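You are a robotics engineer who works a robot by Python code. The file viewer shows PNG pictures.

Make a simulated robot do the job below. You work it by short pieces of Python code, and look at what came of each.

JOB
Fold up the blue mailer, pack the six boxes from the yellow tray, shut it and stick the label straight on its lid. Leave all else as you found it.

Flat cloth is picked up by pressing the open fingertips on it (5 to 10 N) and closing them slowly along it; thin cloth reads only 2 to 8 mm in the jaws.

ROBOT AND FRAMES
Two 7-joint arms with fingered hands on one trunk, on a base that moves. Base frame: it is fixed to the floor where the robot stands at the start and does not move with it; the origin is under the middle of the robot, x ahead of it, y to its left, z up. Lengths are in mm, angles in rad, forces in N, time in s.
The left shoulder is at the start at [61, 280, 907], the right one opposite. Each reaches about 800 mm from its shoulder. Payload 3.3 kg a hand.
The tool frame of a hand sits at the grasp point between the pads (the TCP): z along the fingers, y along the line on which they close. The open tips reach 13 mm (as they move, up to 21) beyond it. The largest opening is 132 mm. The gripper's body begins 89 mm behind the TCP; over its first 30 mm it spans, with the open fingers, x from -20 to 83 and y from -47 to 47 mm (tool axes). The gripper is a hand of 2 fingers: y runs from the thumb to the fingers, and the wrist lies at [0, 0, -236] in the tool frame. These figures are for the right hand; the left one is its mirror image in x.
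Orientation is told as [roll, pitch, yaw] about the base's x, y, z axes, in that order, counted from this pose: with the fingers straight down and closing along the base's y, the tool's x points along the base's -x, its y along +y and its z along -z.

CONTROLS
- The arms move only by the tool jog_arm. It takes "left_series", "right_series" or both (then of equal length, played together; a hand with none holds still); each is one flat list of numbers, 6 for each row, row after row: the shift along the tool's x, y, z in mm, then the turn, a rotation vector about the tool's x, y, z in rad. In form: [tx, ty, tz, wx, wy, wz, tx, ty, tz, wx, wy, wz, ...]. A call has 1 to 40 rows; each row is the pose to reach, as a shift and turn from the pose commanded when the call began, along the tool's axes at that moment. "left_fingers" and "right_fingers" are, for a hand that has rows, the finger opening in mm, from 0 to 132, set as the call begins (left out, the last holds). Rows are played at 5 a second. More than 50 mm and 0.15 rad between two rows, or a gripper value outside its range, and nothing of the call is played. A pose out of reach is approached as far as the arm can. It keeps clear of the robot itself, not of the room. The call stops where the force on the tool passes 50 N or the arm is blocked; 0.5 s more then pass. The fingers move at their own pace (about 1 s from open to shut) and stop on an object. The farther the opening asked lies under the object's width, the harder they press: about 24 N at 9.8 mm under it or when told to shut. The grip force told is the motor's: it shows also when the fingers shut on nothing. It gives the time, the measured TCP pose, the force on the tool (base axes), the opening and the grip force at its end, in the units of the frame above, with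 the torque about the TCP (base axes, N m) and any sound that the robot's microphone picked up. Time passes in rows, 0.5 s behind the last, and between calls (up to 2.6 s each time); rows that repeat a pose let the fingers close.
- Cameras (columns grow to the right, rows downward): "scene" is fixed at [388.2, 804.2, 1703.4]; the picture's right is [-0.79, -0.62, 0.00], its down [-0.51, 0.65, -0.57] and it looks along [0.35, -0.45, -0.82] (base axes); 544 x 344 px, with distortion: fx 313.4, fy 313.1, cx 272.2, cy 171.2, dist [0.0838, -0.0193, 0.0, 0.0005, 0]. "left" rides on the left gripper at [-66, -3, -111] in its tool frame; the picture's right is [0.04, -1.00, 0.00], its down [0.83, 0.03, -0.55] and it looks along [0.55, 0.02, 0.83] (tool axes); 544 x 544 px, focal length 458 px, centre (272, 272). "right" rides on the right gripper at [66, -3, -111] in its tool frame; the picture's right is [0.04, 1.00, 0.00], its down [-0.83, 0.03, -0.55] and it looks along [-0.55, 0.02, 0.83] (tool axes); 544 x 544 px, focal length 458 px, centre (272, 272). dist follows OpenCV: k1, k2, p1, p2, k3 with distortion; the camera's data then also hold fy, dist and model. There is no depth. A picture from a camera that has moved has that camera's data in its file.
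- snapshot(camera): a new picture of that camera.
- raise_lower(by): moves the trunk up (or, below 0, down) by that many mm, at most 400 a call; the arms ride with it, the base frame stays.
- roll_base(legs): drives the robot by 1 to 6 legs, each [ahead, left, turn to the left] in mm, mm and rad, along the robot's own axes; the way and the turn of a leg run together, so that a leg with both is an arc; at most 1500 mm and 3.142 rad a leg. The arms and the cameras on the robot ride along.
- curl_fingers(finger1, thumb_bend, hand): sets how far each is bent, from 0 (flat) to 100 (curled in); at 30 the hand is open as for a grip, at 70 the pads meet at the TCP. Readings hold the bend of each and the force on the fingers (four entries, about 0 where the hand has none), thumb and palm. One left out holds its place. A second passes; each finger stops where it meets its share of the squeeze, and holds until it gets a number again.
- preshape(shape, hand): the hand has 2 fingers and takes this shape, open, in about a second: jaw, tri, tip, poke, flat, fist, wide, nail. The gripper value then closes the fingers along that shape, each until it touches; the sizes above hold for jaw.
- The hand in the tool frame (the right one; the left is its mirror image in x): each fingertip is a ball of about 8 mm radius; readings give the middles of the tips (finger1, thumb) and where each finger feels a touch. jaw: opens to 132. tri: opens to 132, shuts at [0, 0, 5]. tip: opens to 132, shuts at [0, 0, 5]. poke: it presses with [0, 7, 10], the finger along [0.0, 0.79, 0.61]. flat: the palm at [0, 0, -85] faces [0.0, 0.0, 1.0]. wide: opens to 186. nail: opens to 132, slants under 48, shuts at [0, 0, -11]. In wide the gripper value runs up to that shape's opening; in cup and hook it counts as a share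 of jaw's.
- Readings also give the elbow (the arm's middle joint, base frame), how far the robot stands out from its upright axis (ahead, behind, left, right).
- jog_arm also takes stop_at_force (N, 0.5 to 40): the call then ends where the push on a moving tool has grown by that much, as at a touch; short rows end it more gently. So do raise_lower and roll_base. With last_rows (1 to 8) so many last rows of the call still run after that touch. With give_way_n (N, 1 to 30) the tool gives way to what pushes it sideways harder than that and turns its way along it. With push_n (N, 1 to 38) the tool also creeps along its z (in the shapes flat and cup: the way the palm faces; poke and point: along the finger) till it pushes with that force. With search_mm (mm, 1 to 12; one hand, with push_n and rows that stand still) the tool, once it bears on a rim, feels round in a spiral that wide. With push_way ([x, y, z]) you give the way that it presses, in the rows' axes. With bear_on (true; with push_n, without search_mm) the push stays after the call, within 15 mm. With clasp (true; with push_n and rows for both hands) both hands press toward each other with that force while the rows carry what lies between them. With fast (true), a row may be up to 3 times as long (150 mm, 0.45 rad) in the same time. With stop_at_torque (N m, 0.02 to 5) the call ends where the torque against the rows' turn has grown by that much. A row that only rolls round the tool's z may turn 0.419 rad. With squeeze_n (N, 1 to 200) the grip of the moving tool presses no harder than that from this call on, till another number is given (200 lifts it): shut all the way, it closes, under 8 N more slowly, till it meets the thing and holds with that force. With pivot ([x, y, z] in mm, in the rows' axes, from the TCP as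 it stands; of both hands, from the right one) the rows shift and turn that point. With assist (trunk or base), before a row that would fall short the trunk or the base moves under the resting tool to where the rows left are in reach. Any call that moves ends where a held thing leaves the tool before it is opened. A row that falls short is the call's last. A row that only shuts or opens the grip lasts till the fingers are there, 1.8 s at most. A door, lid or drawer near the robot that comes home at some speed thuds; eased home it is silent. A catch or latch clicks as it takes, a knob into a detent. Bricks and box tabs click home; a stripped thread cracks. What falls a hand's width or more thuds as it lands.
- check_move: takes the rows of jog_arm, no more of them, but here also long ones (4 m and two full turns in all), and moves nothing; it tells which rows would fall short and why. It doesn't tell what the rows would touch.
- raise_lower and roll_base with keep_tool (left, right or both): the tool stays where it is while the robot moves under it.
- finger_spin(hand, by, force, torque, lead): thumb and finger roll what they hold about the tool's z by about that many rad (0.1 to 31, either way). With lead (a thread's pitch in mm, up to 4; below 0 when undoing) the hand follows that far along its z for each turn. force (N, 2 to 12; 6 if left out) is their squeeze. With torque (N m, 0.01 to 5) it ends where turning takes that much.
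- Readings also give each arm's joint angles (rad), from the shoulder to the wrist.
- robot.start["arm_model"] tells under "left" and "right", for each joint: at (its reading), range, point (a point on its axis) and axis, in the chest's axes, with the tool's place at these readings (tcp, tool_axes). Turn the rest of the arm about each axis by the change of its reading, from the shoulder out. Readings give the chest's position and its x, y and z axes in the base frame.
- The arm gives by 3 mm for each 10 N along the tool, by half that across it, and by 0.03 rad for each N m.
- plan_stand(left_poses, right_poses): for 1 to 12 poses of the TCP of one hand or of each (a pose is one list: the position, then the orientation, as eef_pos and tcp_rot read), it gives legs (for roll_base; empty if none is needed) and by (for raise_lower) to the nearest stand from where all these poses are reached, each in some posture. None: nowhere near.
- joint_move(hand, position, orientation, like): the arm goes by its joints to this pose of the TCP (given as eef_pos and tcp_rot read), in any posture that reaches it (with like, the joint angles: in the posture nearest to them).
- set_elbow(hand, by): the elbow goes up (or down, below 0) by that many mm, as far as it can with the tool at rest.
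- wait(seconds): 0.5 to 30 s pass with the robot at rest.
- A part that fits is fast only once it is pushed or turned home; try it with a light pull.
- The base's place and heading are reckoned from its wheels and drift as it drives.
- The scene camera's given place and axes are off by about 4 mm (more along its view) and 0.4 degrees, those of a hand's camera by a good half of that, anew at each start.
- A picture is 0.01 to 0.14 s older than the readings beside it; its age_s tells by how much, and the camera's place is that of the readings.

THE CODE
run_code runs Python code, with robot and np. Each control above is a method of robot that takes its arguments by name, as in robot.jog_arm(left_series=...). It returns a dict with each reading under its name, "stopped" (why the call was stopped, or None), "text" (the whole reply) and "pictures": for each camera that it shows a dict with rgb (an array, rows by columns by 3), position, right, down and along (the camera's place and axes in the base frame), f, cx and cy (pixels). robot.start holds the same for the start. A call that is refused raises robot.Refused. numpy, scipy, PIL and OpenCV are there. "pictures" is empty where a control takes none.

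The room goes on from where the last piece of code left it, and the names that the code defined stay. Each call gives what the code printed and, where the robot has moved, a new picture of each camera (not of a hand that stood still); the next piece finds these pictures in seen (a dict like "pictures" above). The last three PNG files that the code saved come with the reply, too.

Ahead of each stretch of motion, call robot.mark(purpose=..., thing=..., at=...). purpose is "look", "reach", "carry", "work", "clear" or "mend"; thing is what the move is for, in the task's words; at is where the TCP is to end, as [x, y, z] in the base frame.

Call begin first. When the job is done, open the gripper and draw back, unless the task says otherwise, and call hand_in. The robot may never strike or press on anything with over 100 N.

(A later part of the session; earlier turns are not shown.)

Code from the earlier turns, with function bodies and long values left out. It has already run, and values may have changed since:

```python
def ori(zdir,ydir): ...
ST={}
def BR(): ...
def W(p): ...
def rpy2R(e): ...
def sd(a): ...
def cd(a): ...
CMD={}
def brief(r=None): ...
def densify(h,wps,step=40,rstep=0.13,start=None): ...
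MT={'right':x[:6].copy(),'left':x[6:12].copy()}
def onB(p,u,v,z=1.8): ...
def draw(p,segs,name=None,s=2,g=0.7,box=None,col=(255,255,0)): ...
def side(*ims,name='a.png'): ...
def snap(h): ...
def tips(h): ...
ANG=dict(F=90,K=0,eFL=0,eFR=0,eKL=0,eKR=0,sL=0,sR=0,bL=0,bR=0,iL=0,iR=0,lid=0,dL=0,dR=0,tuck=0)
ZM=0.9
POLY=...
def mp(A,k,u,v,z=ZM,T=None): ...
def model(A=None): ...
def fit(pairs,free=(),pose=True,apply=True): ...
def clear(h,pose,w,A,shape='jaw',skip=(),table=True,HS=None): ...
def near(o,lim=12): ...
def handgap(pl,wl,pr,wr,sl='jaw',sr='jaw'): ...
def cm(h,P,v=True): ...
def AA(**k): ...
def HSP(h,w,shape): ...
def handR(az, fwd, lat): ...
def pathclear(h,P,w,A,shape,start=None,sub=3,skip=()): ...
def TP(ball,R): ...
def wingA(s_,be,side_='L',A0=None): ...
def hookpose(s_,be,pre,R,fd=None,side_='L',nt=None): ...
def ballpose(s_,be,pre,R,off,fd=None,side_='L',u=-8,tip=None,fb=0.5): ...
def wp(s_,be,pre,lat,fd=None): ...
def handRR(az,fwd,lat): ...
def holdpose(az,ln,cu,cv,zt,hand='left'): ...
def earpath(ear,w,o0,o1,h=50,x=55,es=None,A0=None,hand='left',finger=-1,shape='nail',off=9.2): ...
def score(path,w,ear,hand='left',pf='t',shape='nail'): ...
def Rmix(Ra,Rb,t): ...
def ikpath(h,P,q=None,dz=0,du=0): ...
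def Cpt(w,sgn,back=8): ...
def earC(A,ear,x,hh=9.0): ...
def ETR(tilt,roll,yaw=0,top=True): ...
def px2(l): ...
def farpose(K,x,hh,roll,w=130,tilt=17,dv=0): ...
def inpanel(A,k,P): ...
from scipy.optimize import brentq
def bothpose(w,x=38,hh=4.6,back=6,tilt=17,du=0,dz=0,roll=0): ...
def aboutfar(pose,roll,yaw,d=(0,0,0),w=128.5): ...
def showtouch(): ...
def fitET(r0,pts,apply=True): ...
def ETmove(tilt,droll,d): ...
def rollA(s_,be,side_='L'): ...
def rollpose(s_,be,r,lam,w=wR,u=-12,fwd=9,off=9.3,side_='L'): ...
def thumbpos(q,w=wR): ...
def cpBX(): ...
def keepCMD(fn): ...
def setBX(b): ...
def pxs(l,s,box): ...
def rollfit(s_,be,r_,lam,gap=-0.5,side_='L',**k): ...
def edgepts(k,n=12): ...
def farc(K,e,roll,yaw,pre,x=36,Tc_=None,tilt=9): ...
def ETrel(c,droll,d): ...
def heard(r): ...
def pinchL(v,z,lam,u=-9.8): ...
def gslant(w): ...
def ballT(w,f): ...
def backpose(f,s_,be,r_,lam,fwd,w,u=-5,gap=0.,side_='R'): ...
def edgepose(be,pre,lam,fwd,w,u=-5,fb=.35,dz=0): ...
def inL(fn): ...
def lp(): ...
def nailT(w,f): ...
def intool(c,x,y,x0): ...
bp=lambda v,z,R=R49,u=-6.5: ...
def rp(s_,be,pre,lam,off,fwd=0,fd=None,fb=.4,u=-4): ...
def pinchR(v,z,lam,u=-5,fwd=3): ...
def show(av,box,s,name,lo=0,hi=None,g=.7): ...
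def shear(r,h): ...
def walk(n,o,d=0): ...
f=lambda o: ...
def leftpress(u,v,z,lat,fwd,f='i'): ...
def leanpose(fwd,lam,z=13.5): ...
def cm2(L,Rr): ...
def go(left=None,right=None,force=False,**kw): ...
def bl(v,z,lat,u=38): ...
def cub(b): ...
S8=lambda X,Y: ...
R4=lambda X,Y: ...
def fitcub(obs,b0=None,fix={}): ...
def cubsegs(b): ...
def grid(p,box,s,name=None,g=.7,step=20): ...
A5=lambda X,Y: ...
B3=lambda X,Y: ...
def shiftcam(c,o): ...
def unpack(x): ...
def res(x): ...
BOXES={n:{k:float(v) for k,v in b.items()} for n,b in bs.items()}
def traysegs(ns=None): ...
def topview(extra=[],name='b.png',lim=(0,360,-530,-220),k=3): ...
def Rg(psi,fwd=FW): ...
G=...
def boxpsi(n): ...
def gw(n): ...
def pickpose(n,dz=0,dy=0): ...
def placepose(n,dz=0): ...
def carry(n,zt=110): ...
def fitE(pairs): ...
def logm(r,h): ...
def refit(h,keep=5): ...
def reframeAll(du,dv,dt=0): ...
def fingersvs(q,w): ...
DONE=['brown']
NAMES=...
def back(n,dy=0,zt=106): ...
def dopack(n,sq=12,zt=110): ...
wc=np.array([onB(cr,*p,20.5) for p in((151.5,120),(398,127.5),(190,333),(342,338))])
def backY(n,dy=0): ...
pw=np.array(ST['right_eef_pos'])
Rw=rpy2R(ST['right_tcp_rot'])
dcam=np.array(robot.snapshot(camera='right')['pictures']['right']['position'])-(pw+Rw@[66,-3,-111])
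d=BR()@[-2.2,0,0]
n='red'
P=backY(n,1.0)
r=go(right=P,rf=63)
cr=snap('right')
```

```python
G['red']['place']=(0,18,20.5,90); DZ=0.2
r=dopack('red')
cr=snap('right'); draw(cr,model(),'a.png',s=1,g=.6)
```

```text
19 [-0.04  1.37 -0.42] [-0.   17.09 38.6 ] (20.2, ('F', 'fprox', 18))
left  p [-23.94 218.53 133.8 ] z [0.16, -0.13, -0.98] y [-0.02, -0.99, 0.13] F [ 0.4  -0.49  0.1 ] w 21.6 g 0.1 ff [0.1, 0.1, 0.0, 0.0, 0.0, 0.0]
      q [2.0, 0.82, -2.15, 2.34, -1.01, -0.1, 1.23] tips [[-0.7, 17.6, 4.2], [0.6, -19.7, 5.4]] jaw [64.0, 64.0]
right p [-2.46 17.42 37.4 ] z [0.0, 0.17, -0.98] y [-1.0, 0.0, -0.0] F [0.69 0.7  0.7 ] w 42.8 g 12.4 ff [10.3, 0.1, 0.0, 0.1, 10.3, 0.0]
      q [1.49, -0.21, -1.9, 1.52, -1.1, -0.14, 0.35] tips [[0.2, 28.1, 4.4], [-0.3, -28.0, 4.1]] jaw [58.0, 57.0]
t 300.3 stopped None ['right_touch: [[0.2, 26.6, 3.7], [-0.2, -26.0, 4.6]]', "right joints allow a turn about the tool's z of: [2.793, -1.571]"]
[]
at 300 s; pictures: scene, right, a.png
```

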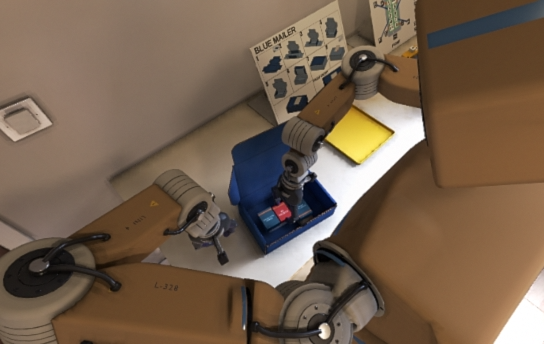

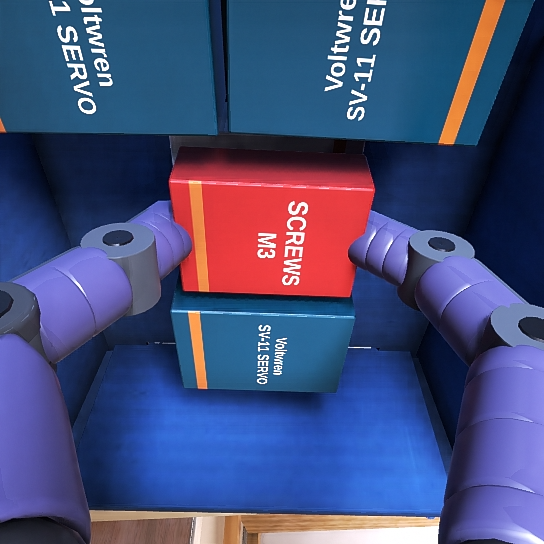

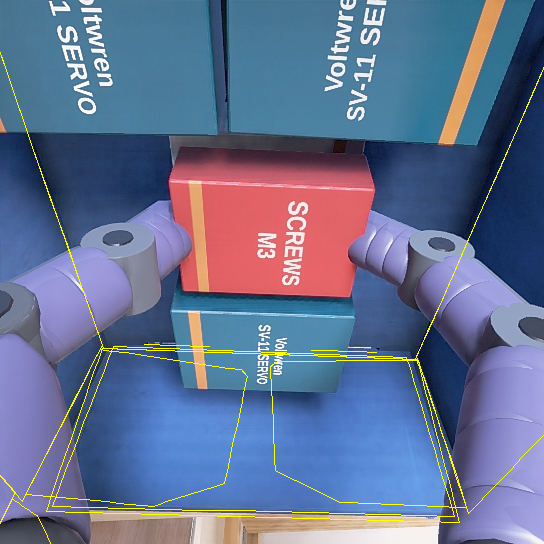

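```python
DONE.append('red')
def finger_pts2(y,f):
    s=1 if f=='i' else -1
    if f=='t': g1=np.interp(y,[8,23,33,42,58,74],[32,22,13,7,-5,-20]); g2=np.interp(y,[8,23,42,74],[48,37,25,0]); m=np.array([35,-91.])
    else: g1=np.interp(y,[8,23,33,42,58,74],[38,27,21,15,2,-15]); g2=np.interp(y,[8,23,42,74],[33,22,12,-12]); m=np.array([30,-91.])
    t=np.array([y,5.]); d=t+25*np.array([sd(g1),-cd(g1)]); p=d+30.5*np.array([sd(g2),-cd(g2)])
    return [np.array([0,s*a[0],a[1]]) for a in(t,d,p,m)]
def hand_spheres(h,w,shape='jaw'):
    S=[];names_=[]; sx=1 if h=='right' else -1
    def cap(a,b,r,nm,n=None):
        a=np.array(a,float);b=np.array(b,float); n=n or max(2,int(np.linalg.norm(b-a)/6)+1)
        for t in np.linspace(0,1,n): S.append(np.r_[a+(b-a)*t,r]); names_.append(nm)
    for f,nm in(('i','f'),('t','t')):
        t,d,p,m=finger_pts2(w/2+8.3,f); cap(t,t,8,nm+'tip',1); cap(t+(d-t)*.3,d,8.5,nm+'dist'); cap(d,p,9.5,nm+'mid'); cap(p,m,11,nm+'prox')
    cap([0,-27,-108],[0,27,-108],21,'palm'); cap([0,-22,-135],[0,22,-135],27,'palm'); cap([0,0,-155],[0,0,-190],37,'neck'); cap([0,0,-236],[0,0,-236],60,'wrist',1)
    cap([66*sx,0,-116],[66*sx,0,-116],19,'cam',1); cap([66*sx,0,-120],[35*sx,0,-170],9,'cam'); cap([-33*sx,0,-105],[-33*sx,0,-145],12,'lamp')
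    return np.array(S),names_
_HS={}
def HSP(h,w,shape='jaw'):
    k=(h,round(w,1))
    if k not in _HS: S,n_=hand_spheres(h,w); _HS[k]=(S,np.array(n_))
    return _HS[k]
def two(Tb,Ib,zp):
    y=Ib-Tb; D=np.linalg.norm(y); y=y/D; z=np.array(zp,float); z-=y*(z@y); R=ori(z,y); return ((Tb+Ib)/2-R@[0,0,5.],R),D-16.6
WF=62; DF=WF+16.6
def fork(a,zp=(.2,1,-.1),gap=0,A0=None,vt=-95,vi=-88,r=50):
    A=dict(A0 or ANG); A['tuck']=a; Ib=mp(A,'tuck',297.9+r,vi,z=-7.5-gap)
    f=lambda d: np.linalg.norm(mp(A,'lid',148.9+d,vt,z=1.8+7+gap)-Ib)-DF
    d=brentq(f,30,148); return two(mp(A,'lid',148.9+d,vt,z=1.8+7+gap),Ib,zp)[0]
def corner(h,a,A,dT=85,hT=45,el=.2,back=0,vi=98):
    sg=1 if h=='left' else -1; k='dL' if sg>0 else 'dR'; A=dict(A); A[k]=a
    Tb=mp(A,k,148.9+dT,sg*(109.4+hT),z=-8.5)
    f=lambda d: np.linalg.norm(mp(A,'lid',148.9+d,sg*vi,z=-8-back)-Tb)-DF
    d=brentq(f,dT,220); return two(Tb,mp(A,'lid',148.9+d,sg*vi,z=-8-back),(0,-sg,-el))[0],d
def axisd(q):
    w=W(q[0]+q[1]@[0,0,-236.]); return round(float(np.linalg.norm(w[:2]-ST['robot x, y, heading'][:2])))
def report(h,Q,label,q=None,dzs=(0,),du=0):
    o=[]
    for dz in dzs:
        P=densify(h,Q,step=60,rstep=.15); k=len(densify(h,Q[:1],step=60,rstep=.15))
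        m,e,J=ikpath(h,P,q,dz,du); rng=np.array(robot.start['arm_model'][h]['range'])
        m2,e2,_=ikpath(h,P[k-1:],J[k-1],dz,du); o.append((dz,(m,e),(m2,e2),np.round(J[k-1],1).tolist(),np.round(J[-1],1).tolist()))
    print(label,'axis',min(axisd(x) for x in Q)); [print('    ',x) for x in o]; return J[-1]
Fk=[fork(a) for a in(0,25,50,75,100)]
for a,q in zip((0,25,50,75,100),Fk): print(a,q[0],'y',q[1][:,1].round(2),'z',q[1][:,2].round(2),near(clear('right',q,WF,AA(tuck=a)),8))
jq=report('right',[(np.array([0,-60,130.]),Rg(1.2,10)),(np.array([60,-200,200.]),Rmix(Rg(.5,0),Fk[0][1],.6))]+Fk,'fork',dzs=(0,80))
for el in(.1,.5,.9):
  for h in('right','left'):
    Q=[corner(h,97,AA(K=k_,lid=l_),el=el)[0] for k_,l_ in((82.5,0),(90,10),(90,30),(90,45))]
    print(h,el,corner(h,97,ANG,el=el)[1],Q[0][1][:,2].round(2),Q[-1][1][:,2].round(2),near(clear(h,Q[0],WF,AA(dL=97,dR=97,tuck=47)),6),near(clear(h,Q[-1],WF,AA(K=90,lid=45,dL=97,dR=97,tuck=47)),6))
    report(h,Q,'corner',q=jq if h=='right' else None,dzs=(0,80)) if h=='left' else print('    ',[ikpath(h,densify(h,Q,start=Fk[-1]),jq,dz)[:2] for dz in(0,80)])
```

```text
0 [106.47 -96.36 232.56] y [0.33 0.09 0.94] z [ 0.18  0.97 -0.15] {'tuck': (-2.7, 'fdist'), 'lid': (-1.0, 'ttip'), 'dR': (2.1, 'tdist')}
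25 [ 95.26 -96.38 231.84] y [0.06 0.09 0.99] z [ 0.2   0.98 -0.1 ] {'tuck': (-1.4, 'fdist'), 'lid': (-1.0, 'ttip'), 'dR': (1.6, 'tdist')}
50 [ 84.61 -96.41 224.6 ] y [-0.19  0.09  0.98] z [ 0.19  0.98 -0.05] {'lid': (-1.0, 'ttip'), 'tuck': (-0.6, 'fdist'), 'dR': (0.4, 'tprox')}
75 [ 76.24 -96.43 210.88] y [-0.37  0.09  0.93] z [ 0.17  0.99 -0.03] {'dR': (-3.7, 'tprox'), 'lid': (-1.0, 'ttip'), 'tuck': (-0.5, 'ftip')}
100 [ 71.4  -96.44 191.24] y [-0.43  0.09  0.9 ] z [ 0.16  0.99 -0.02] {'dR': (-5.2, 'tprox'), 'lid': (-1.0, 'ttip'), 'tuck': (-0.5, 'ftip')}
fork axis 272
     (0, (0.26, 0.0), (0.26, 0.0), [1.8, 0.0, -1.8, 2.0, -1.2, -0.1, 1.0], [0.6, 1.0, -1.3, 2.0, 0.1, 0.3, 0.3])
     (80, (0.27, 0.0), (0.3, 0.0), [1.5, 0.0, -1.9, 1.9, -1.2, -0.3, 0.8], [0.4, 0.9, -1.3, 1.7, 0.1, 0.5, 0.2])
right 0.1 139.3352998437541 [-0.11  0.98 -0.18] [-0.    0.98 -0.19] {'lid': (-0.0, 'ftip'), 'dR': (0.5, 'ttip'), 'tuck': (3.5, 'fdist')} {'lid': (-0.0, 'ftip'), 'dR': (0.5, 'ttip'), 'tuck': (4.1, 'fdist')}
     [(0.36, 0.0), (0.65, 0.0)]
left 0.1 139.3352998437541 [-0.11 -0.98 -0.18] [-0.   -0.98 -0.19] {'lid': (-0.0, 'ftip'), 'dL': (0.5, 'ttip'), 'tuck': (3.5, 'fdist')} {'lid': (-0.0, 'ftip'), 'dL': (0.5, 'ttip'), 'tuck': (4.1, 'fdist')}
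corner axis 510
     (0, (0.31, 0.0), (0.61, 0.0), [1.3, 0.6, -1.6, 1.0, -0.9, 1.3, 1.3], [0.9, 1.0, -1.4, 1.6, -0.6, 0.9, 0.5])
     (80, (0.44, 0.0), (0.53, 0.0), [1.2, 0.4, -1.9, 0.6, -0.7, 1.5, 1.2], [0.9, 0.8, -1.6, 1.3, -0.6, 1.0, 0.3])
right 0.5 139.3352998437541 [ 0.07  0.92 -0.39] [ 0.    0.98 -0.19] {'lid': (0.0, 'ftip'), 'dR': (0.5, 'ttip'), 'tuck': (1.6, 'fdist')} {'lid': (-0.0, 'ftip'), 'dR': (0.5, 'ttip'), 'tuck': (4.1, 'fdist')}
     [(0.24, 0.0), (0.49, 0.0)]
left 0.5 139.3352998437541 [ 0.07 -0.92 -0.39] [ 0.   -0.98 -0.19] {'lid': (0.0, 'ftip'), 'dL': (0.5, 'ttip'), 'tuck': (1.6, 'fdist')} {'lid': (-0.0, 'ftip'), 'dL': (0.5, 'ttip'), 'tuck': (4.1, 'fdist')}
corner axis 510
     (0, (0.3, 0.0), (0.69, 0.0), [1.2, 0.8, -1.4, 1.5, -0.8, 0.8, 1.6], [0.9, 1.0, -1.4, 1.6, -0.6, 0.9, 0.5])
     (80, (0.42, 0.0), (0.67, 0.0), [1.1, 0.7, -1.4, 1.3, -0.8, 0.8, 1.4], [0.9, 0.8, -1.5, 1.3, -0.6, 1.0, 0.3])
right 0.9 139.3352998437541 [ 0.2   0.82 -0.54] [ 0.    0.98 -0.19] {'lid': (-1.3, 'fdist'), 'tuck': (0.2, 'fdist'), 'dR': (0.5, 'ttip')} {'lid': (-0.0, 'ftip'), 'dR': (0.5, 'ttip'), 'tuck': (4.1, 'fdist')}
     [(0.1, 0.0), (0.34, 0.0)]
left 0.9 139.3352998437541 [ 0.2  -0.82 -0.54] [ 0.   -0.98 -0.19] {'lid': (-1.3, 'fdist'), 'tuck': (0.2, 'fdist'), 'dL': (0.5, 'ttip')} {'lid': (-0.0, 'ftip'), 'dL': (0.5, 'ttip'), 'tuck': (4.1, 'fdist')}
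corner axis 490
     (0, (0.27, 0.0), (0.6, 0.0), [1.3, 0.9, -1.4, 1.8, -0.7, 0.4, 1.8], [0.9, 1.0, -1.5, 1.6, -0.6, 0.9, 0.5])
     (80, (0.4, 0.0), (0.75, 0.0), [1.0, 0.8, -1.4, 1.6, -0.7, 0.4, 1.5], [0.9, 0.8, -1.6, 1.3, -0.6, 1.0, 0.3])
at 300 s; pictures: none, as the robot has not moved
```

```python
import inspect
from PIL import Image
ps={c:robot.snapshot(camera=c)['pictures'][c] for c in ('scene','left','right')}
Image.fromarray(ps['scene']['rgb']).resize((1632,1032),Image.LANCZOS).save('s.png')
Image.fromarray(np.hstack([ps['left']['rgb'],ps['right']['rgb']])).resize((1632,816),Image.LANCZOS).save('h.png')
```

```text
at 300 s; pictures: s.png, h.png
```

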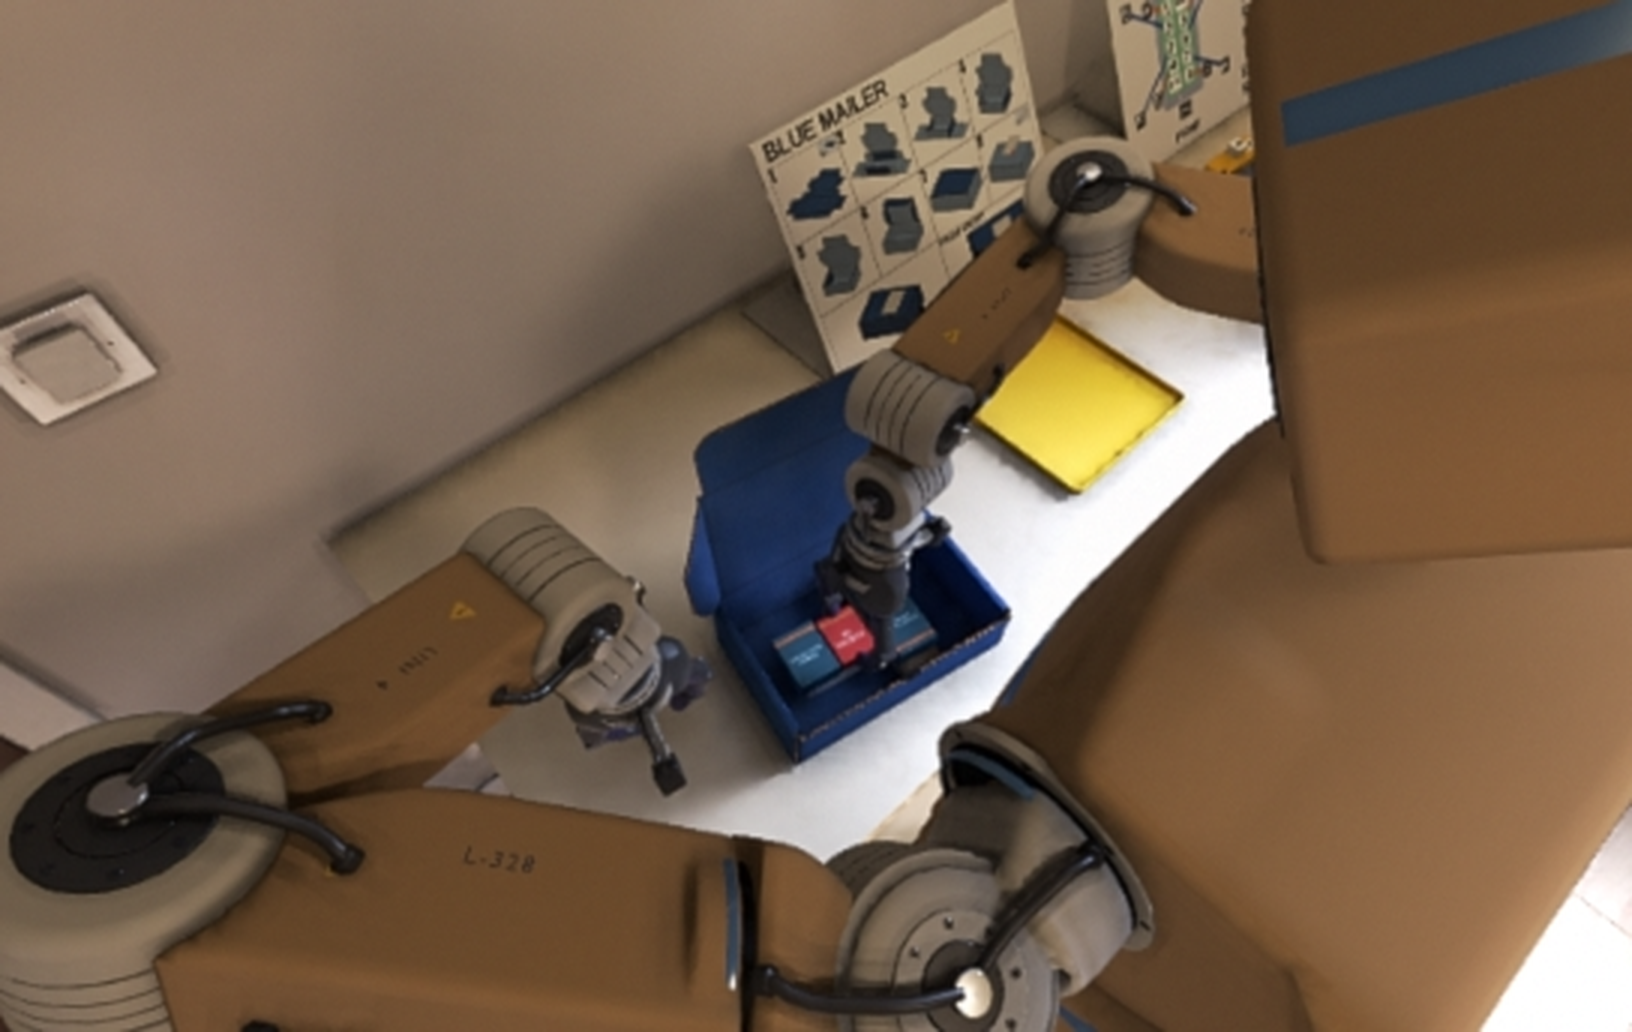

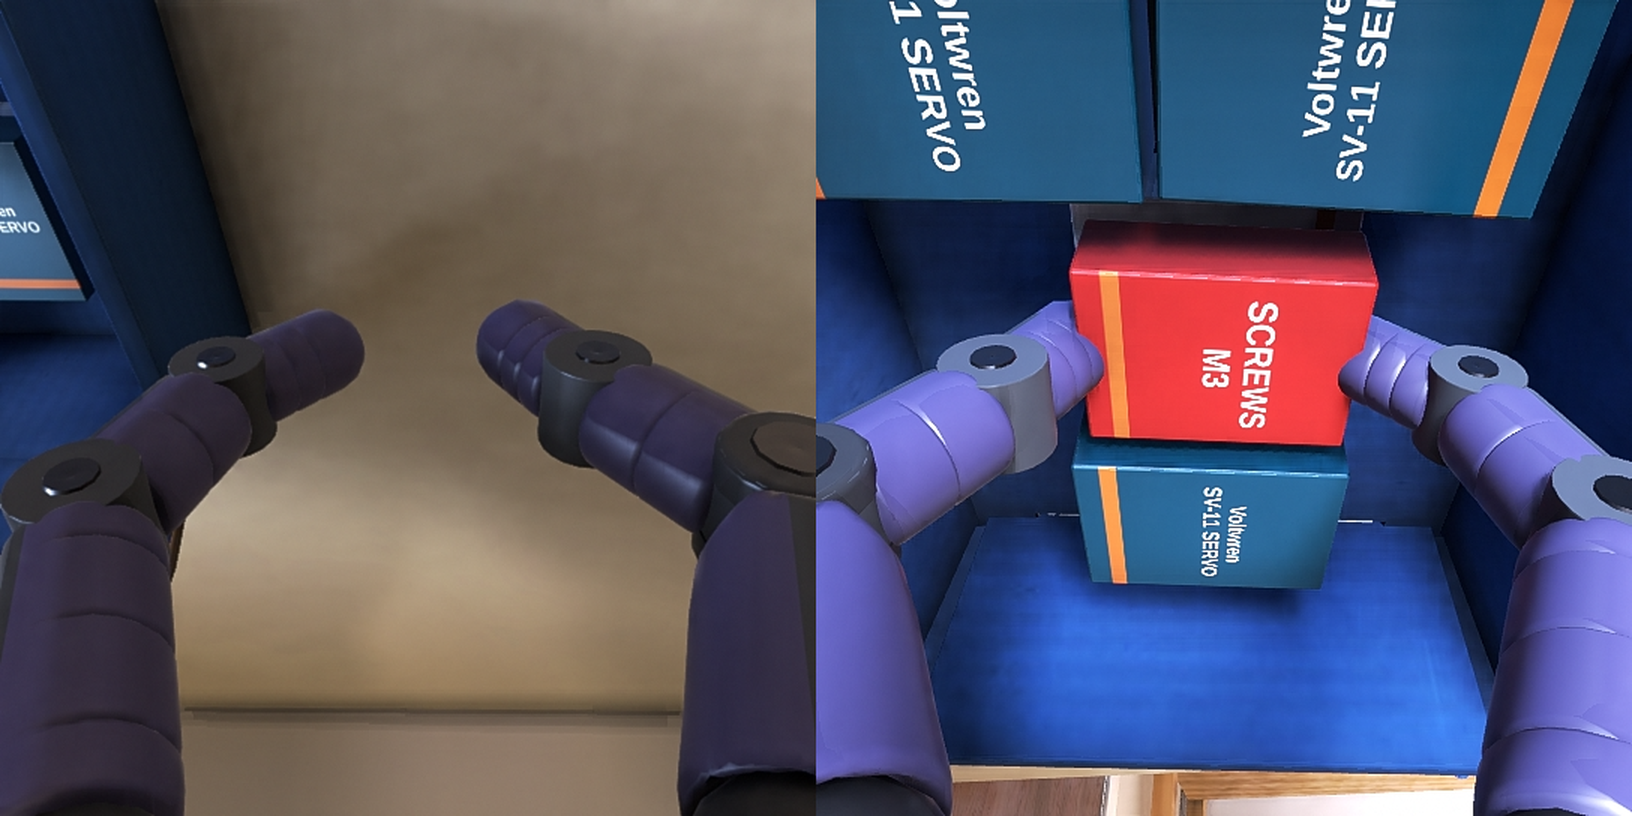

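```python
print(POLY); print(DF,WF,ZM)
brief()
print(CMD)
```

```text
{'base': [(76.7, 119.6), (76.7, -119.6), (-76.7, -119.6), (-76.7, 119.6)], 'F': [(-76.7, 117.3), (-148.7, 117.3), (-148.7, 10), (-138, 0), (-148.7, -10), (-148.7, -117.3), (-76.7, -117.3)], 'K': [(76.7, 117.3), (148.9, 117.3), (148.9, -117.3), (76.7, -117.3)], 'lid': [(148.9, 109.4), (297.9, 109.4), (297.9, -109.4), (148.9, -109.4)], 'tuck': [(297.9, 104), (346, 104), (360, 98), (365.5, 85), (365.5, -85), (360, -98), (346, -104), (297.9, -104)], 'eFL': [(-79, 117), (-79, 186), (-82, 189.2), (-130.9, 189.2), (-143.3, 164.9), (-146.5, 117)], 'eKL': [(79, 117), (79, 186), (82, 189.2), (130.9, 189.2), (143.3, 164.9), (146.5, 117)], 'sL': [(77.3, 119.6), (77.3, 193.7), (-77.3, 193.7), (-77.3, 119.6)], 'iL': [(73.5, 199.2), (70.2, 270.5), (-70.2, 270.5), (-73.5, 199.2)], 'dL': [(151, 109.4), (153, 120), (166, 138), (188, 157), (215, 172.7), (268.1, 172.7), (291, 109.4)], 'eFR': [(-79, -117), (-79, -186), (-82, -189.2), (-130.9, -189.2), (-143.3, -164.9), (-146.5, -117)], 'eKR': [(79, -117), (79, -186), (82, -189.2), (130.9, -189.2), (143.3, -164.9), (146.5, -117)], 'sR': [(77.3, -119.6), (77.3, -193.7), (-77.3, -193.7), (-77.3, -119.6)], 'iR': [(73.5, -199.2), (70.2, -270.5), (-70.2, -270.5), (-73.5, -199.2)], 'dR': [(151, -109.4), (153, -120), (166, -138), (188, -157), (215, -172.7), (268.1, -172.7), (291, -109.4)]}
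78.6 62 0.9
left  p [-23.94 218.53 133.8 ] z [0.16, -0.13, -0.98] y [-0.02, -0.99, 0.13] F [ 0.4  -0.49  0.1 ] w 21.6 g 0.1 ff [0.1, 0.1, 0.0, 0.0, 0.0, 0.0]
      q [2.0, 0.82, -2.15, 2.34, -1.01, -0.1, 1.23] tips [[-0.7, 17.6, 4.2], [0.6, -19.7, 5.4]] jaw [64.0, 64.0]
right p [-2.46 17.42 37.4 ] z [0.0, 0.17, -0.98] y [-1.0, 0.0, -0.0] F [0.69 0.7  0.7 ] w 42.8 g 12.4 ff [10.3, 0.1, 0.0, 0.1, 10.3, 0.0]
      q [1.49, -0.21, -1.9, 1.52, -1.1, -0.14, 0.35] tips [[0.2, 28.1, 4.4], [-0.3, -28.0, 4.1]] jaw [58.0, 57.0]
{'right': (array([-0.  , 17.09, 38.6 ]), array([[-0.  , -1.  ,  0.  ],
       [-0.98,  0.  ,  0.17],
       [-0.17,  0.  , -0.98]])), 'left': (array([-24.28, 217.23, 134.89]), array([[ 0.99, -0.03,  0.16],
       [-0.01, -0.99, -0.12],
       [ 0.16,  0.12, -0.98]]))}
at 300 s; pictures: none, as the robot has not moved
```

```python
ZP=(.35,1,-.1)
for a in (0,25,50,75,90,100):
    A=dict(ANG);A['tuck']=a; q=fork(a,ZP); print(a,np.round(q[0],1),np.round(q[1][:,2],2),np.round(q[1][:,1],2),near(clear('right',q,WF,A),8))
f0=fork(0,ZP,gap=11); print(f0[0],np.round(f0[1],2),near(clear('right',f0,WF,ANG),20))
pre=(f0[0]-f0[1][:,2]*100,f0[1])
print(pre[0], near(clear('right',pre,WF,ANG),40))
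p0,R0=CMD['right']
Rm=Rg(1.2,10)
Q=[(p0,R0),(p0+[0,0,12],R0),(p0+[0,0,35],R0),(p0+[0,-12,65],R0),(np.array([0,-60,135.]),Rm),(np.array([35,-160,195.]),Rmix(Rm,f0[1],.55)),(pre[0]+[0,-10,-4],Rmix(Rm,f0[1],.92)),(pre[0]+f0[1][:,2]*25,f0[1]),f0]
P=densify('right',Q,step=45,rstep=.14); print(len(P))
print(ikpath('right',P)[:2], pathclear('right',P,WF,ANG,'jaw'))
cm('right',P)
for i,q in enumerate(P): print(i,np.round(q[0]),near(clear('right',q,WF,ANG),25))
```

```text
0 [105.9 -96.2 232.8] [ 0.3   0.94 -0.19] [0.33 0.09 0.94] {'tuck': (-4.6, 'fdist'), 'lid': (-1.0, 'ttip'), 'dR': (3.4, 'tdist')}
25 [ 94.6 -96.2 231.9] [ 0.33  0.94 -0.1 ] [0.06 0.09 0.99] {'tuck': (-3.4, 'fdist'), 'lid': (-1.0, 'ttip'), 'dR': (3.3, 'tdist')}
50 [ 84.  -96.2 224.5] [ 0.32  0.95 -0.02] [-0.19  0.09  0.98] {'tuck': (-1.6, 'fdist'), 'lid': (-1.0, 'ttip'), 'dR': (2.8, 'tdist')}
75 [ 75.7 -96.3 210.6] [0.29 0.96 0.02] [-0.37  0.09  0.93] {'lid': (-1.0, 'ttip'), 'tuck': (-0.5, 'ftip'), 'dR': (1.8, 'tdist')}
90 [ 72.3 -96.3 199.4] [0.27 0.96 0.03] [-0.42  0.09  0.9 ] {'lid': (-1.0, 'ttip'), 'tuck': (-0.5, 'ftip'), 'dR': (0.4, 'tprox')}
100 [ 70.8 -96.3 191. ] [0.27 0.96 0.03] [-0.43  0.09  0.9 ] {'lid': (-1.0, 'ttip'), 'tuck': (-0.5, 'ftip'), 'dR': (0.1, 'tprox')}
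[106.83 -96.21 237.21] [[-0.77  0.6   0.21]
 [ 0.33  0.09  0.94]
 [ 0.54  0.8  -0.26]] {'tuck': (8.6, 'fdist'), 'lid': (10.0, 'ttip'), 'dR': (13.1, 'tdist')}
[  85.72 -190.35  263.51] {}
26
(0.19, 0.0) (6.3, ('tuck', 'fdist', 25))
check right : every row is in reach
0 [-0. 17. 39.] {'F': (18.3, 'fprox'), 'lid': (18.8, 'tprox'), 'K': (19.9, 'tprox'), 'base': (23.9, 'ftip')}
1 [-0. 17. 51.] {'lid': (20.3, 'tprox'), 'F': (21.8, 'fmid')}
2 [-0. 17. 74.] {'lid': (23.3, 'tprox')}
3 [ -0.   5. 104.] {}
4 [ -0. -17. 114.] {}
5 [ -0. -38. 125.] {}
6 [  0. -60. 135.] {}
7 [  4. -71. 142.] {}
8 [  8. -82. 148.] {}
9 [ 12. -93. 155.] {}
10 [  16. -104.  162.] {}
11 [  19. -116.  168.] {}
12 [  23. -127.  175.] {}
13 [  27. -138.  182.] {}
14 [  31. -149.  188.] {}
15 [  35. -160.  195.] {}
16 [  43. -167.  206.] {}
17 [  52. -173.  217.] {}
18 [  60. -180.  227.] {}
19 [  69. -187.  238.] {}
20 [  77. -194.  249.] {}
21 [  86. -200.  260.] {}
22 [  88. -184.  258.] {}
23 [  91. -167.  257.] {}
24 [  99. -132.  247.] {'tuck': (15.3, 'ftip'), 'dR': (19.5, 'ttip')}
25 [107. -96. 237.] {'tuck': (8.6, 'fdist'), 'lid': (10.0, 'ttip'), 'dR': (13.1, 'tdist')}
at 300 s; pictures: scene
```

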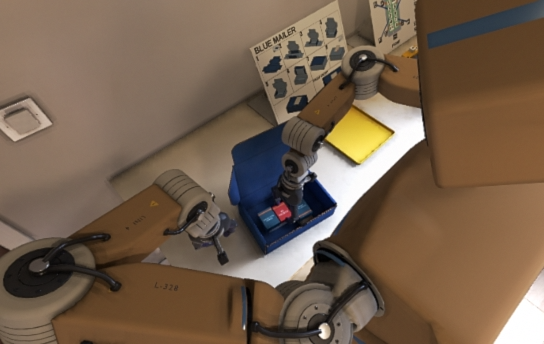

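```python
ZPa=lambda a:(.15+.2*a/100,1,-.1)
for a in (0,25,50,75,90,100):
    A=dict(ANG);A['tuck']=a; q=fork(a,ZPa(a)); print(a,np.round(q[0],1),near(clear('right',q,WF,A),8))
CUB={'rs':([-60,-68,0],[65,-9,39]),'ls':([-32,-4,0],[29,88,42])}
def cubclear(h,pose,w,shape='jaw'):
    S,n=hand_spheres(h,w,shape); P=S[:,:3]@pose[1].T+pose[0]; o={}
    for k,(a,b) in CUB.items():
        d=np.linalg.norm(np.maximum(0,np.maximum(np.array(a)-P,P-np.array(b))),axis=1)-S[:,3]; o[k]=(round(float(d.min()),1),n[d.argmin()])
    return o
for fw,lat in((9,0),(6,0),(4,0),(4,-3)):
  for v in (38,45):
    q=(np.array([-52,v,16.6]),handR(0,fw,lat)); print(fw,lat,v,cubclear('left',q,44),near(clear('left',q,44,ANG),15))
```

```text
0 [106.7 -96.4 232.5] {'tuck': (-2.0, 'fdist'), 'lid': (-1.0, 'ttip'), 'dR': (1.4, 'tdist')}
25 [ 95.3 -96.4 231.8] {'tuck': (-1.4, 'fdist'), 'lid': (-1.0, 'ttip'), 'dR': (1.6, 'tdist')}
50 [ 84.4 -96.4 224.6] {'lid': (-1.0, 'ttip'), 'tuck': (-0.9, 'fdist'), 'dR': (1.5, 'tdist')}
75 [ 75.8 -96.3 210.7] {'lid': (-1.0, 'ttip'), 'tuck': (-0.5, 'ftip'), 'dR': (0.2, 'tprox')}
90 [ 72.4 -96.3 199.5] {'lid': (-1.0, 'ttip'), 'tuck': (-0.5, 'ftip'), 'dR': (-0.3, 'tprox')}
100 [ 70.8 -96.3 191. ] {'lid': (-1.0, 'ttip'), 'tuck': (-0.5, 'ftip'), 'dR': (0.1, 'tprox')}
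9 0 38 {'rs': (-4.2, 'fmid'), 'ls': (11.2, 'ftip')} {'base': (1.9, 'ftip'), 'table': (3.7, 'ftip'), 'F': (7.6, 'tprox'), 'iL': (10.9, 'tprox'), 'eFL': (13.8, 'tprox')}
9 0 45 {'rs': (2.7, 'fmid'), 'ls': (11.2, 'ftip')} {'base': (1.9, 'ftip'), 'table': (3.7, 'ftip'), 'iL': (3.9, 'tprox'), 'eFL': (6.8, 'tprox'), 'F': (7.6, 'tprox'), 'sL': (9.4, 'tprox')}
6 0 38 {'rs': (-4.1, 'fmid'), 'ls': (11.5, 'ftip')} {'base': (1.8, 'ftip'), 'table': (3.6, 'ftip'), 'F': (10.6, 'tprox'), 'iL': (10.9, 'tprox'), 'eFL': (13.8, 'tprox')}
6 0 45 {'rs': (2.8, 'fmid'), 'ls': (11.5, 'ftip')} {'base': (1.8, 'ftip'), 'table': (3.6, 'ftip'), 'iL': (3.9, 'tprox'), 'eFL': (6.8, 'tprox'), 'sL': (9.4, 'tprox'), 'F': (10.6, 'tprox')}
4 0 38 {'rs': (-4.1, 'fmid'), 'ls': (11.6, 'fdist')} {'base': (1.8, 'ftip'), 'table': (3.6, 'ftip'), 'iL': (10.9, 'tprox'), 'F': (12.6, 'tprox'), 'eFL': (13.8, 'tprox')}
4 0 45 {'rs': (2.8, 'fmid'), 'ls': (11.6, 'fdist')} {'base': (1.8, 'ftip'), 'table': (3.6, 'ftip'), 'iL': (3.9, 'tprox'), 'eFL': (6.8, 'tprox'), 'sL': (9.4, 'tprox'), 'F': (12.6, 'tprox')}
4 -3 38 {'rs': (-2.1, 'fmid'), 'ls': (11.5, 'tdist')} {'base': (0.2, 'ttip'), 'table': (2.0, 'ttip'), 'iL': (8.6, 'tprox'), 'eFL': (11.5, 'tprox'), 'F': (12.6, 'tprox'), 'sL': (14.1, 'tprox')}
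4 -3 45 {'rs': (4.4, 'fmid'), 'ls': (11.5, 'tdist')} {'base': (0.2, 'ttip'), 'iL': (1.6, 'tprox'), 'table': (2.0, 'ttip'), 'eFL': (4.5, 'tprox'), 'sL': (7.1, 'tprox'), 'F': (12.6, 'tprox')}
at 300 s; pictures: none, as the robot has not moved
```

```python
RH=handR(0,6,-2)
for v in (40,43,46):
    q=(np.array([-52,v,16.6]),RH); print(v,cubclear('left',q,22),near(clear('left',q,22,ANG),15))
f0=fork(0,ZPa(0),gap=11); pre=(f0[0]-f0[1][:,2]*70,f0[1])
p0,R0=CMD['right']; Rm=Rg(1.2,10)
Q=[(p0,R0),(p0+[0,0,12],R0),(p0+[0,0,35],R0),(p0+[0,-12,65],R0),(np.array([0,-60,135.]),Rm),(np.array([40,-155,195.]),Rmix(Rm,f0[1],.55)),(pre[0]+[-8,-22,-4],Rmix(Rm,f0[1],.93)),pre]
PR=densify('right',Q,step=45,rstep=.145); print(len(PR), ikpath('right',PR)[:2], pathclear('right',PR,WF,ANG,'jaw'))
l0=CMD['left']; n=len(PR)
Lq=densify('left',[(np.array([-44,120,128.]),RH),(np.array([-52,60,112.]),RH),(np.array([-52,47,90.]),RH)],step=22)
PL=[l0]*(n-len(Lq)-4)+Lq+[Lq[-1]]*4
print(len(Lq),pathclear('left',PL,22,ANG,'jaw'),min(handgap(a,22,b,WF) for a,b in zip(PL,PR)))
print(cm2(PL,PR))
```

```text
40 {'rs': (5.2, 'fmid'), 'ls': (11.4, 'ttip')} {'base': (1.2, 'ttip'), 'table': (3.0, 'ttip'), 'F': (10.5, 'tprox'), 'iL': (11.7, 'tprox'), 'eFL': (14.6, 'tprox')}
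43 {'rs': (7.9, 'fmid'), 'ls': (11.4, 'ttip')} {'base': (1.2, 'ttip'), 'table': (3.0, 'ttip'), 'iL': (8.7, 'tprox'), 'F': (10.5, 'tprox'), 'eFL': (11.6, 'tprox'), 'sL': (14.2, 'tprox')}
46 {'rs': (10.8, 'fmid'), 'ls': (11.4, 'ttip')} {'base': (1.2, 'ttip'), 'table': (3.0, 'ttip'), 'iL': (5.7, 'tprox'), 'eFL': (8.6, 'tprox'), 'F': (10.5, 'tprox'), 'sL': (11.2, 'tprox')}
24 (0.2, 0.0) (19.1, ('F', 'fprox', 0))
10 (23.2, ('F', 'ttip', 19)) (127.8, 'fprox', 'lamp')
check both: every row is in reach
left fingertips at the last pose, as now bent (base frame): [[585.0, 472.0, 906.0], [599.0, 507.0, 905.0]]
right fingertips at the last pose, as now bent (base frame): [[675.0, 235.0, 1092.0], [642.0, 243.0, 1047.0]]
True
at 300 s; pictures: scene
```

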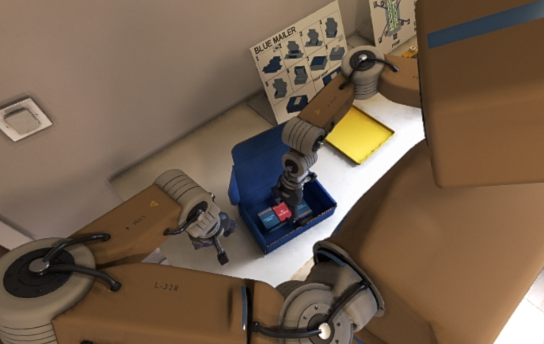

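```python
robot.mark(purpose='clear',thing='red box',at=W(PR[3][0]).tolist())
r=go(right=[PR[0]]+PR[:4],rf=WF,quiet=True); print(r['stopped'],ST['right_gripper_width'])
if not r['stopped']:
    robot.mark(purpose='reach',thing='tuck flap of the blue mailer',at=W(PR[-1][0]).tolist())
    r=go(left=PL[4:],right=PR[4:])
pr=snap('right'); pl=snap('left')
side(draw(pl,model(),s=1),draw(pr,model(),s=2))
```

```text
None 62.2
left  p [-53.94  46.89  88.7 ] z [0.1, -0.03, -0.99] y [0.0, -1.0, 0.03] F [0.11 0.26 0.  ] w 21.6 g 0.0 ff [0.0, 0.0, 0.1, 0.0, 0.0, 0.0]
      q [1.81, 0.01, -2.02, 2.22, -1.08, -0.19, 1.94] tips [[-0.7, 17.6, 4.2], [0.6, -19.7, 5.4]] jaw [64.0, 64.0]
right p [ 100.88 -164.85  249.7 ] z [0.09, 0.98, -0.17] y [0.6, 0.09, 0.8] F [-0.   -0.54 -0.5 ] w 61.8 g 0.1 ff [0.0, 0.0, 0.1, 0.0, 0.1, 0.0]
      q [0.94, 1.29, -1.38, 2.13, -0.09, 0.4, 1.7] tips [[0.2, 38.4, 5.4], [0.2, -39.1, 3.4]] jaw [51.0, 51.0]
t 308.3 stopped None ["left joints allow a turn about the tool's z of: [4.887, -1.047]", "right joints allow a turn about the tool's z of: [1.222, -4.712]"]
at 308 s; pictures: scene, right, left, a.png
```

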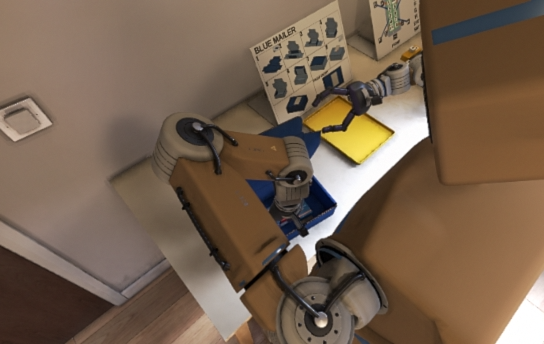

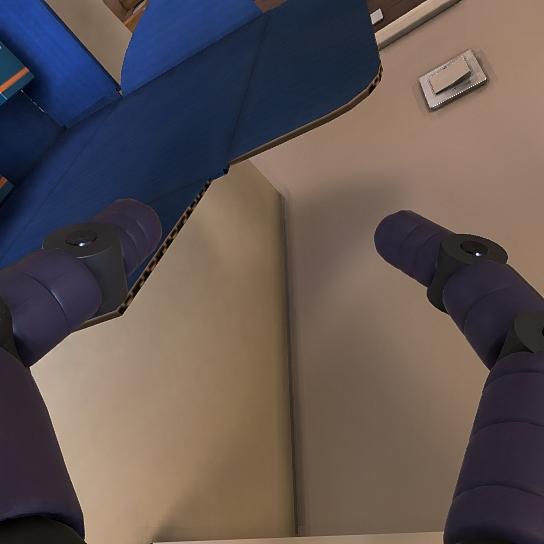

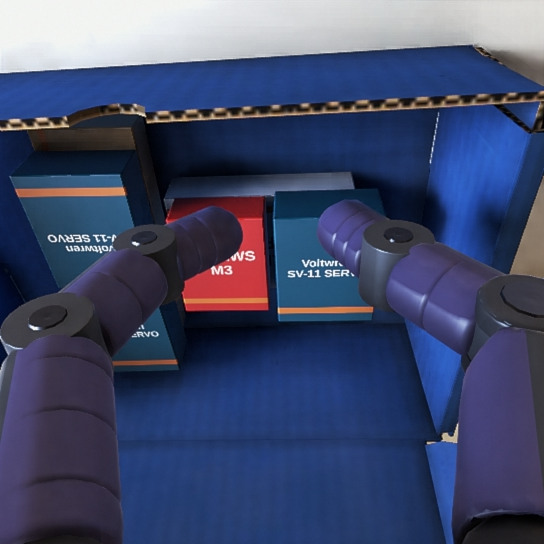

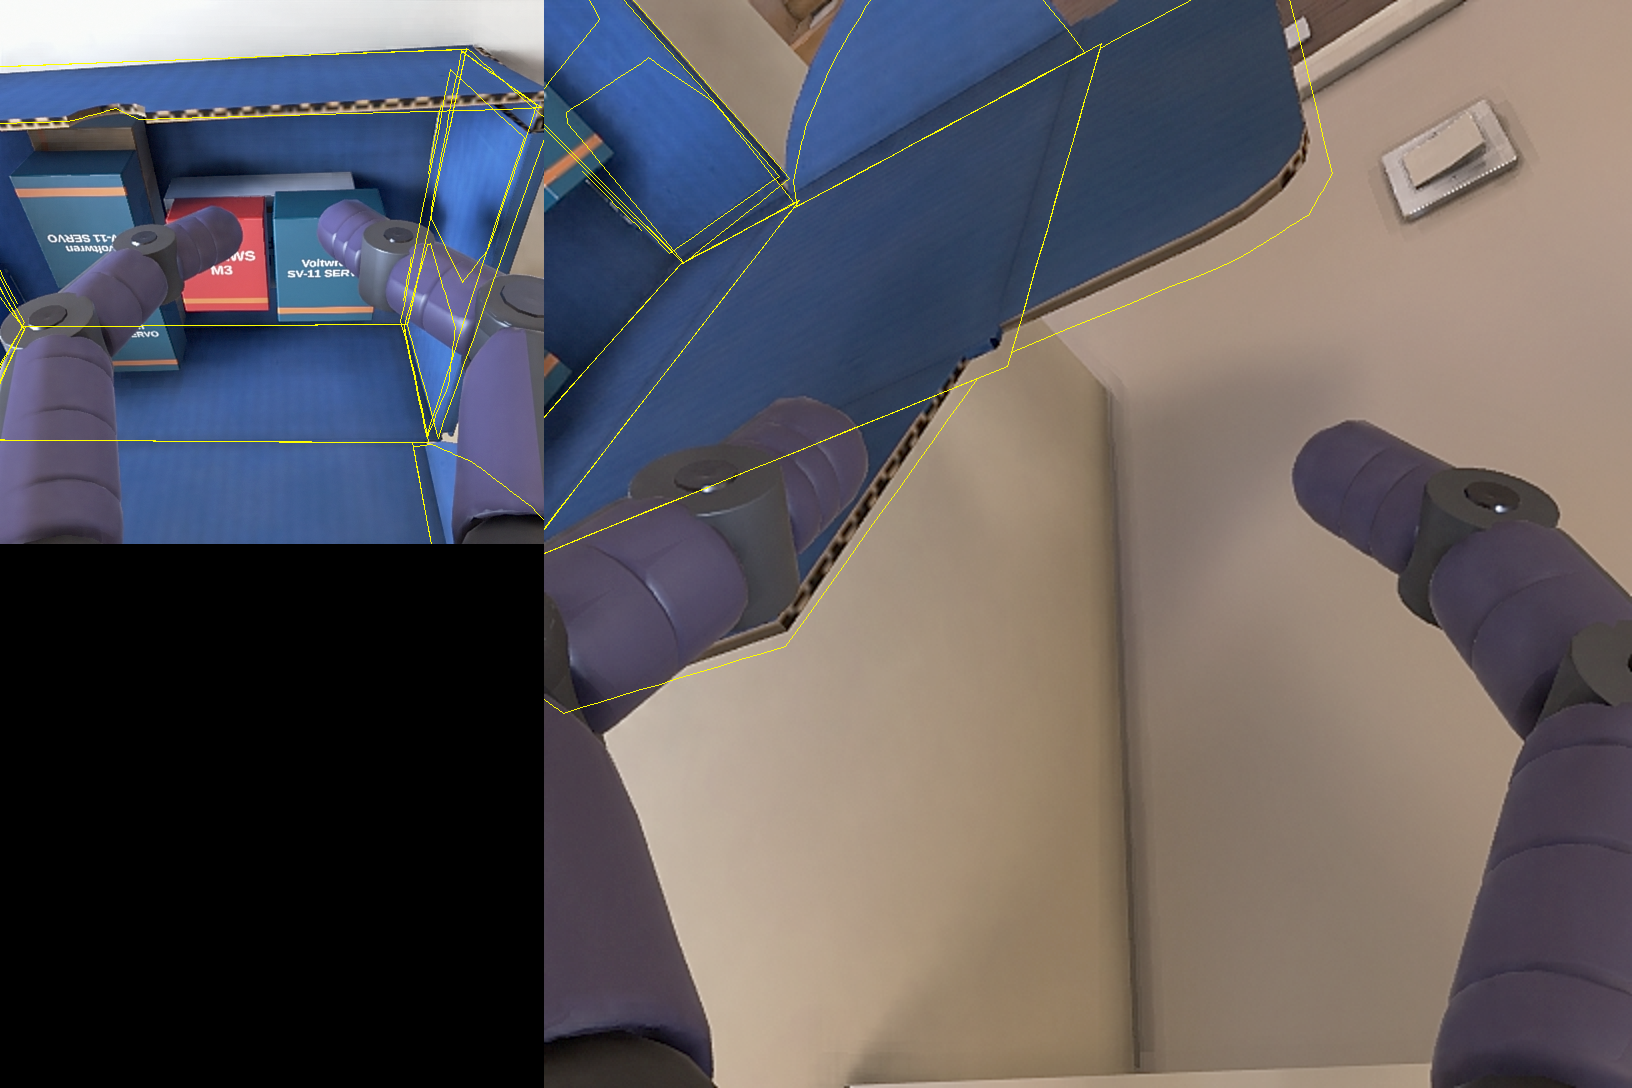

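```python
side(grid(pr,(80,0,280,200),4,g=.6),grid(pr,(60,140,260,340),4,g=.6),name='a.png')
grid(pr,(220,0,420,200),4,g=.6,name='b.png')
```

```text
at 308 s; pictures: a.png, b.png
```

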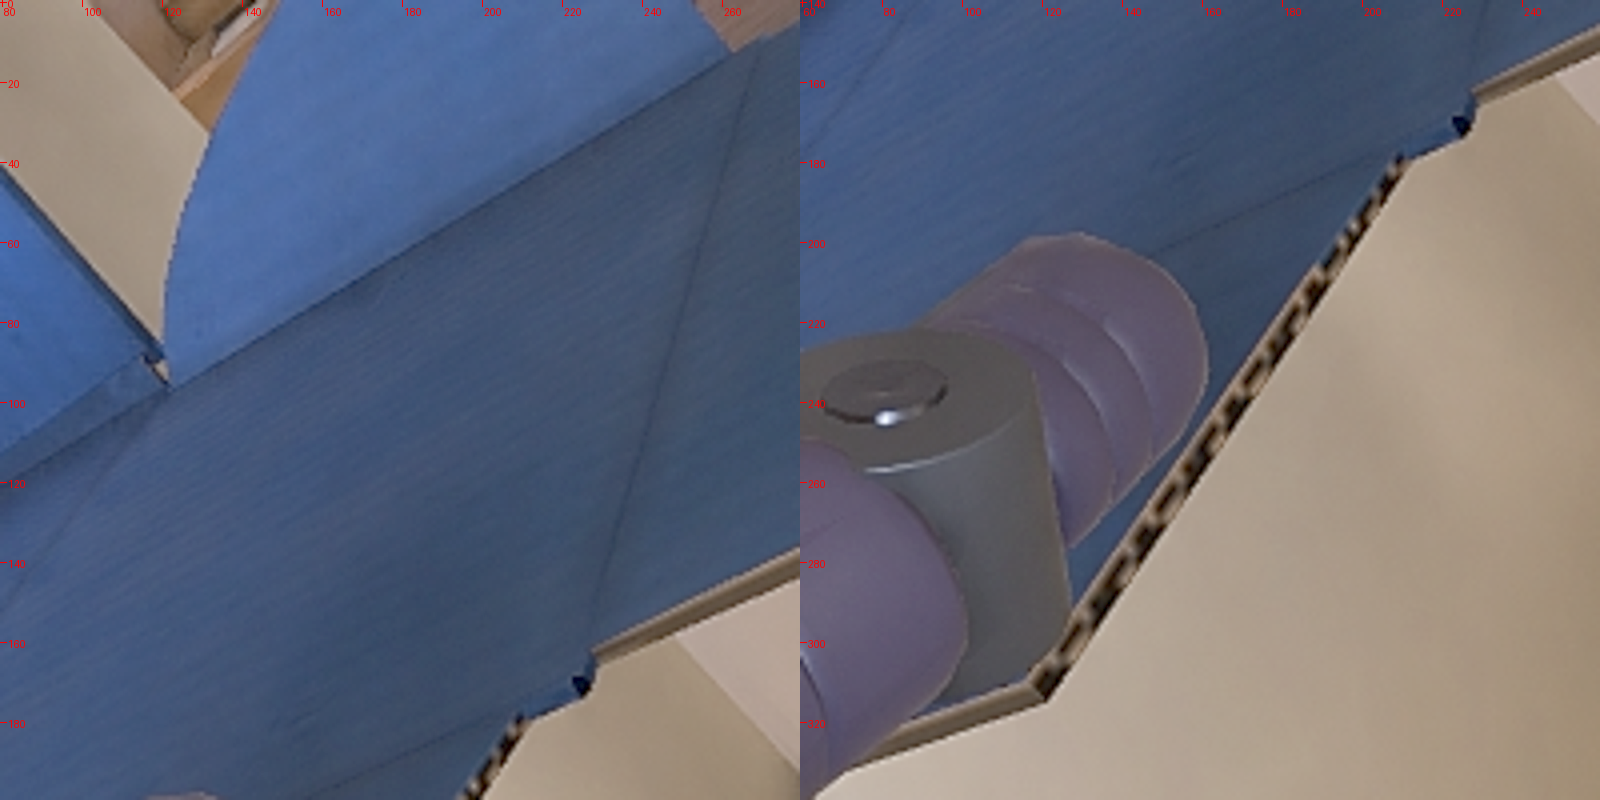

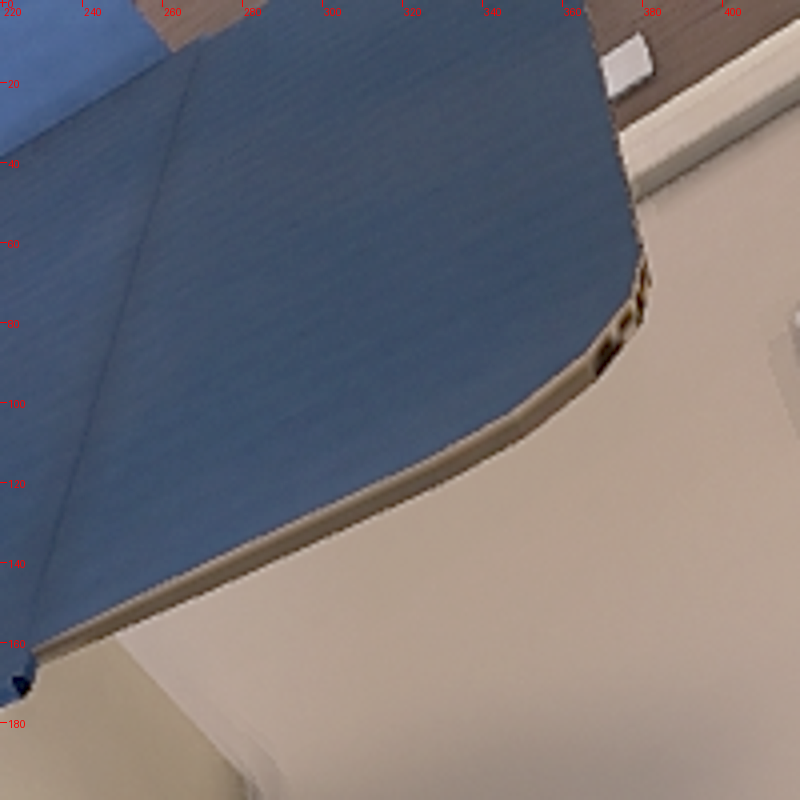

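```python
prs=[(pr,(226.5,161.5),('lid',297.9,-104,1.8)),(pr,(269,10),('lid',297.9,109.4,1.8)),(pr,(116,310),('dR',268.1,-172.7,1.8)),(pr,(122,96),('lid',148.9,109.4,1.8)),(pr,(209,178),('dR',291,-109.4,1.8))]
fit(prs,free=('lid',),pose=False,apply=False)
fit(prs,free=('lid','K'),pose=False,apply=False)
fit(prs,free=('lid','K','dR'),pose=False,apply=False)
fit(prs,free=('lid','K','dR'),pose=True,apply=False)
# all cameras: model with trial angles
psn=robot.snapshot(camera='scene')['pictures']['scene']
print(MT.keys())
```

```text
shift [0. 0.] turn deg 0.00 {'lid': 2.1} res [-1.3, 1.7, 5.4, 3.2, -6.5, 2.9, 1.7, 7.0, -0.6, -0.9]
shift [0. 0.] turn deg 0.00 {'lid': -1.9, 'K': 85.1} res [-0.9, 2.2, 5.6, 3.6, -7.4, 2.0, -0.9, 3.6, -0.4, -0.8]
shift [0. 0.] turn deg 0.00 {'lid': -2.9, 'K': 86.0, 'dR': -2.1} res [-1.9, 0.8, 5.1, 2.6, -4.4, 4.9, -1.7, 2.5, -1.6, -2.2]
shift [-11.2   1.9] turn deg 1.25 {'lid': 8.8, 'K': 75.2, 'dR': 0.2} res [-0.7, 1.5, 1.5, -0.7, 0.4, -0.4, -2.2, 1.8, 0.5, -1.4]
dict_keys(['right', 'left', 'scene'])
at 308 s; pictures: none, as the robot has not moved
```

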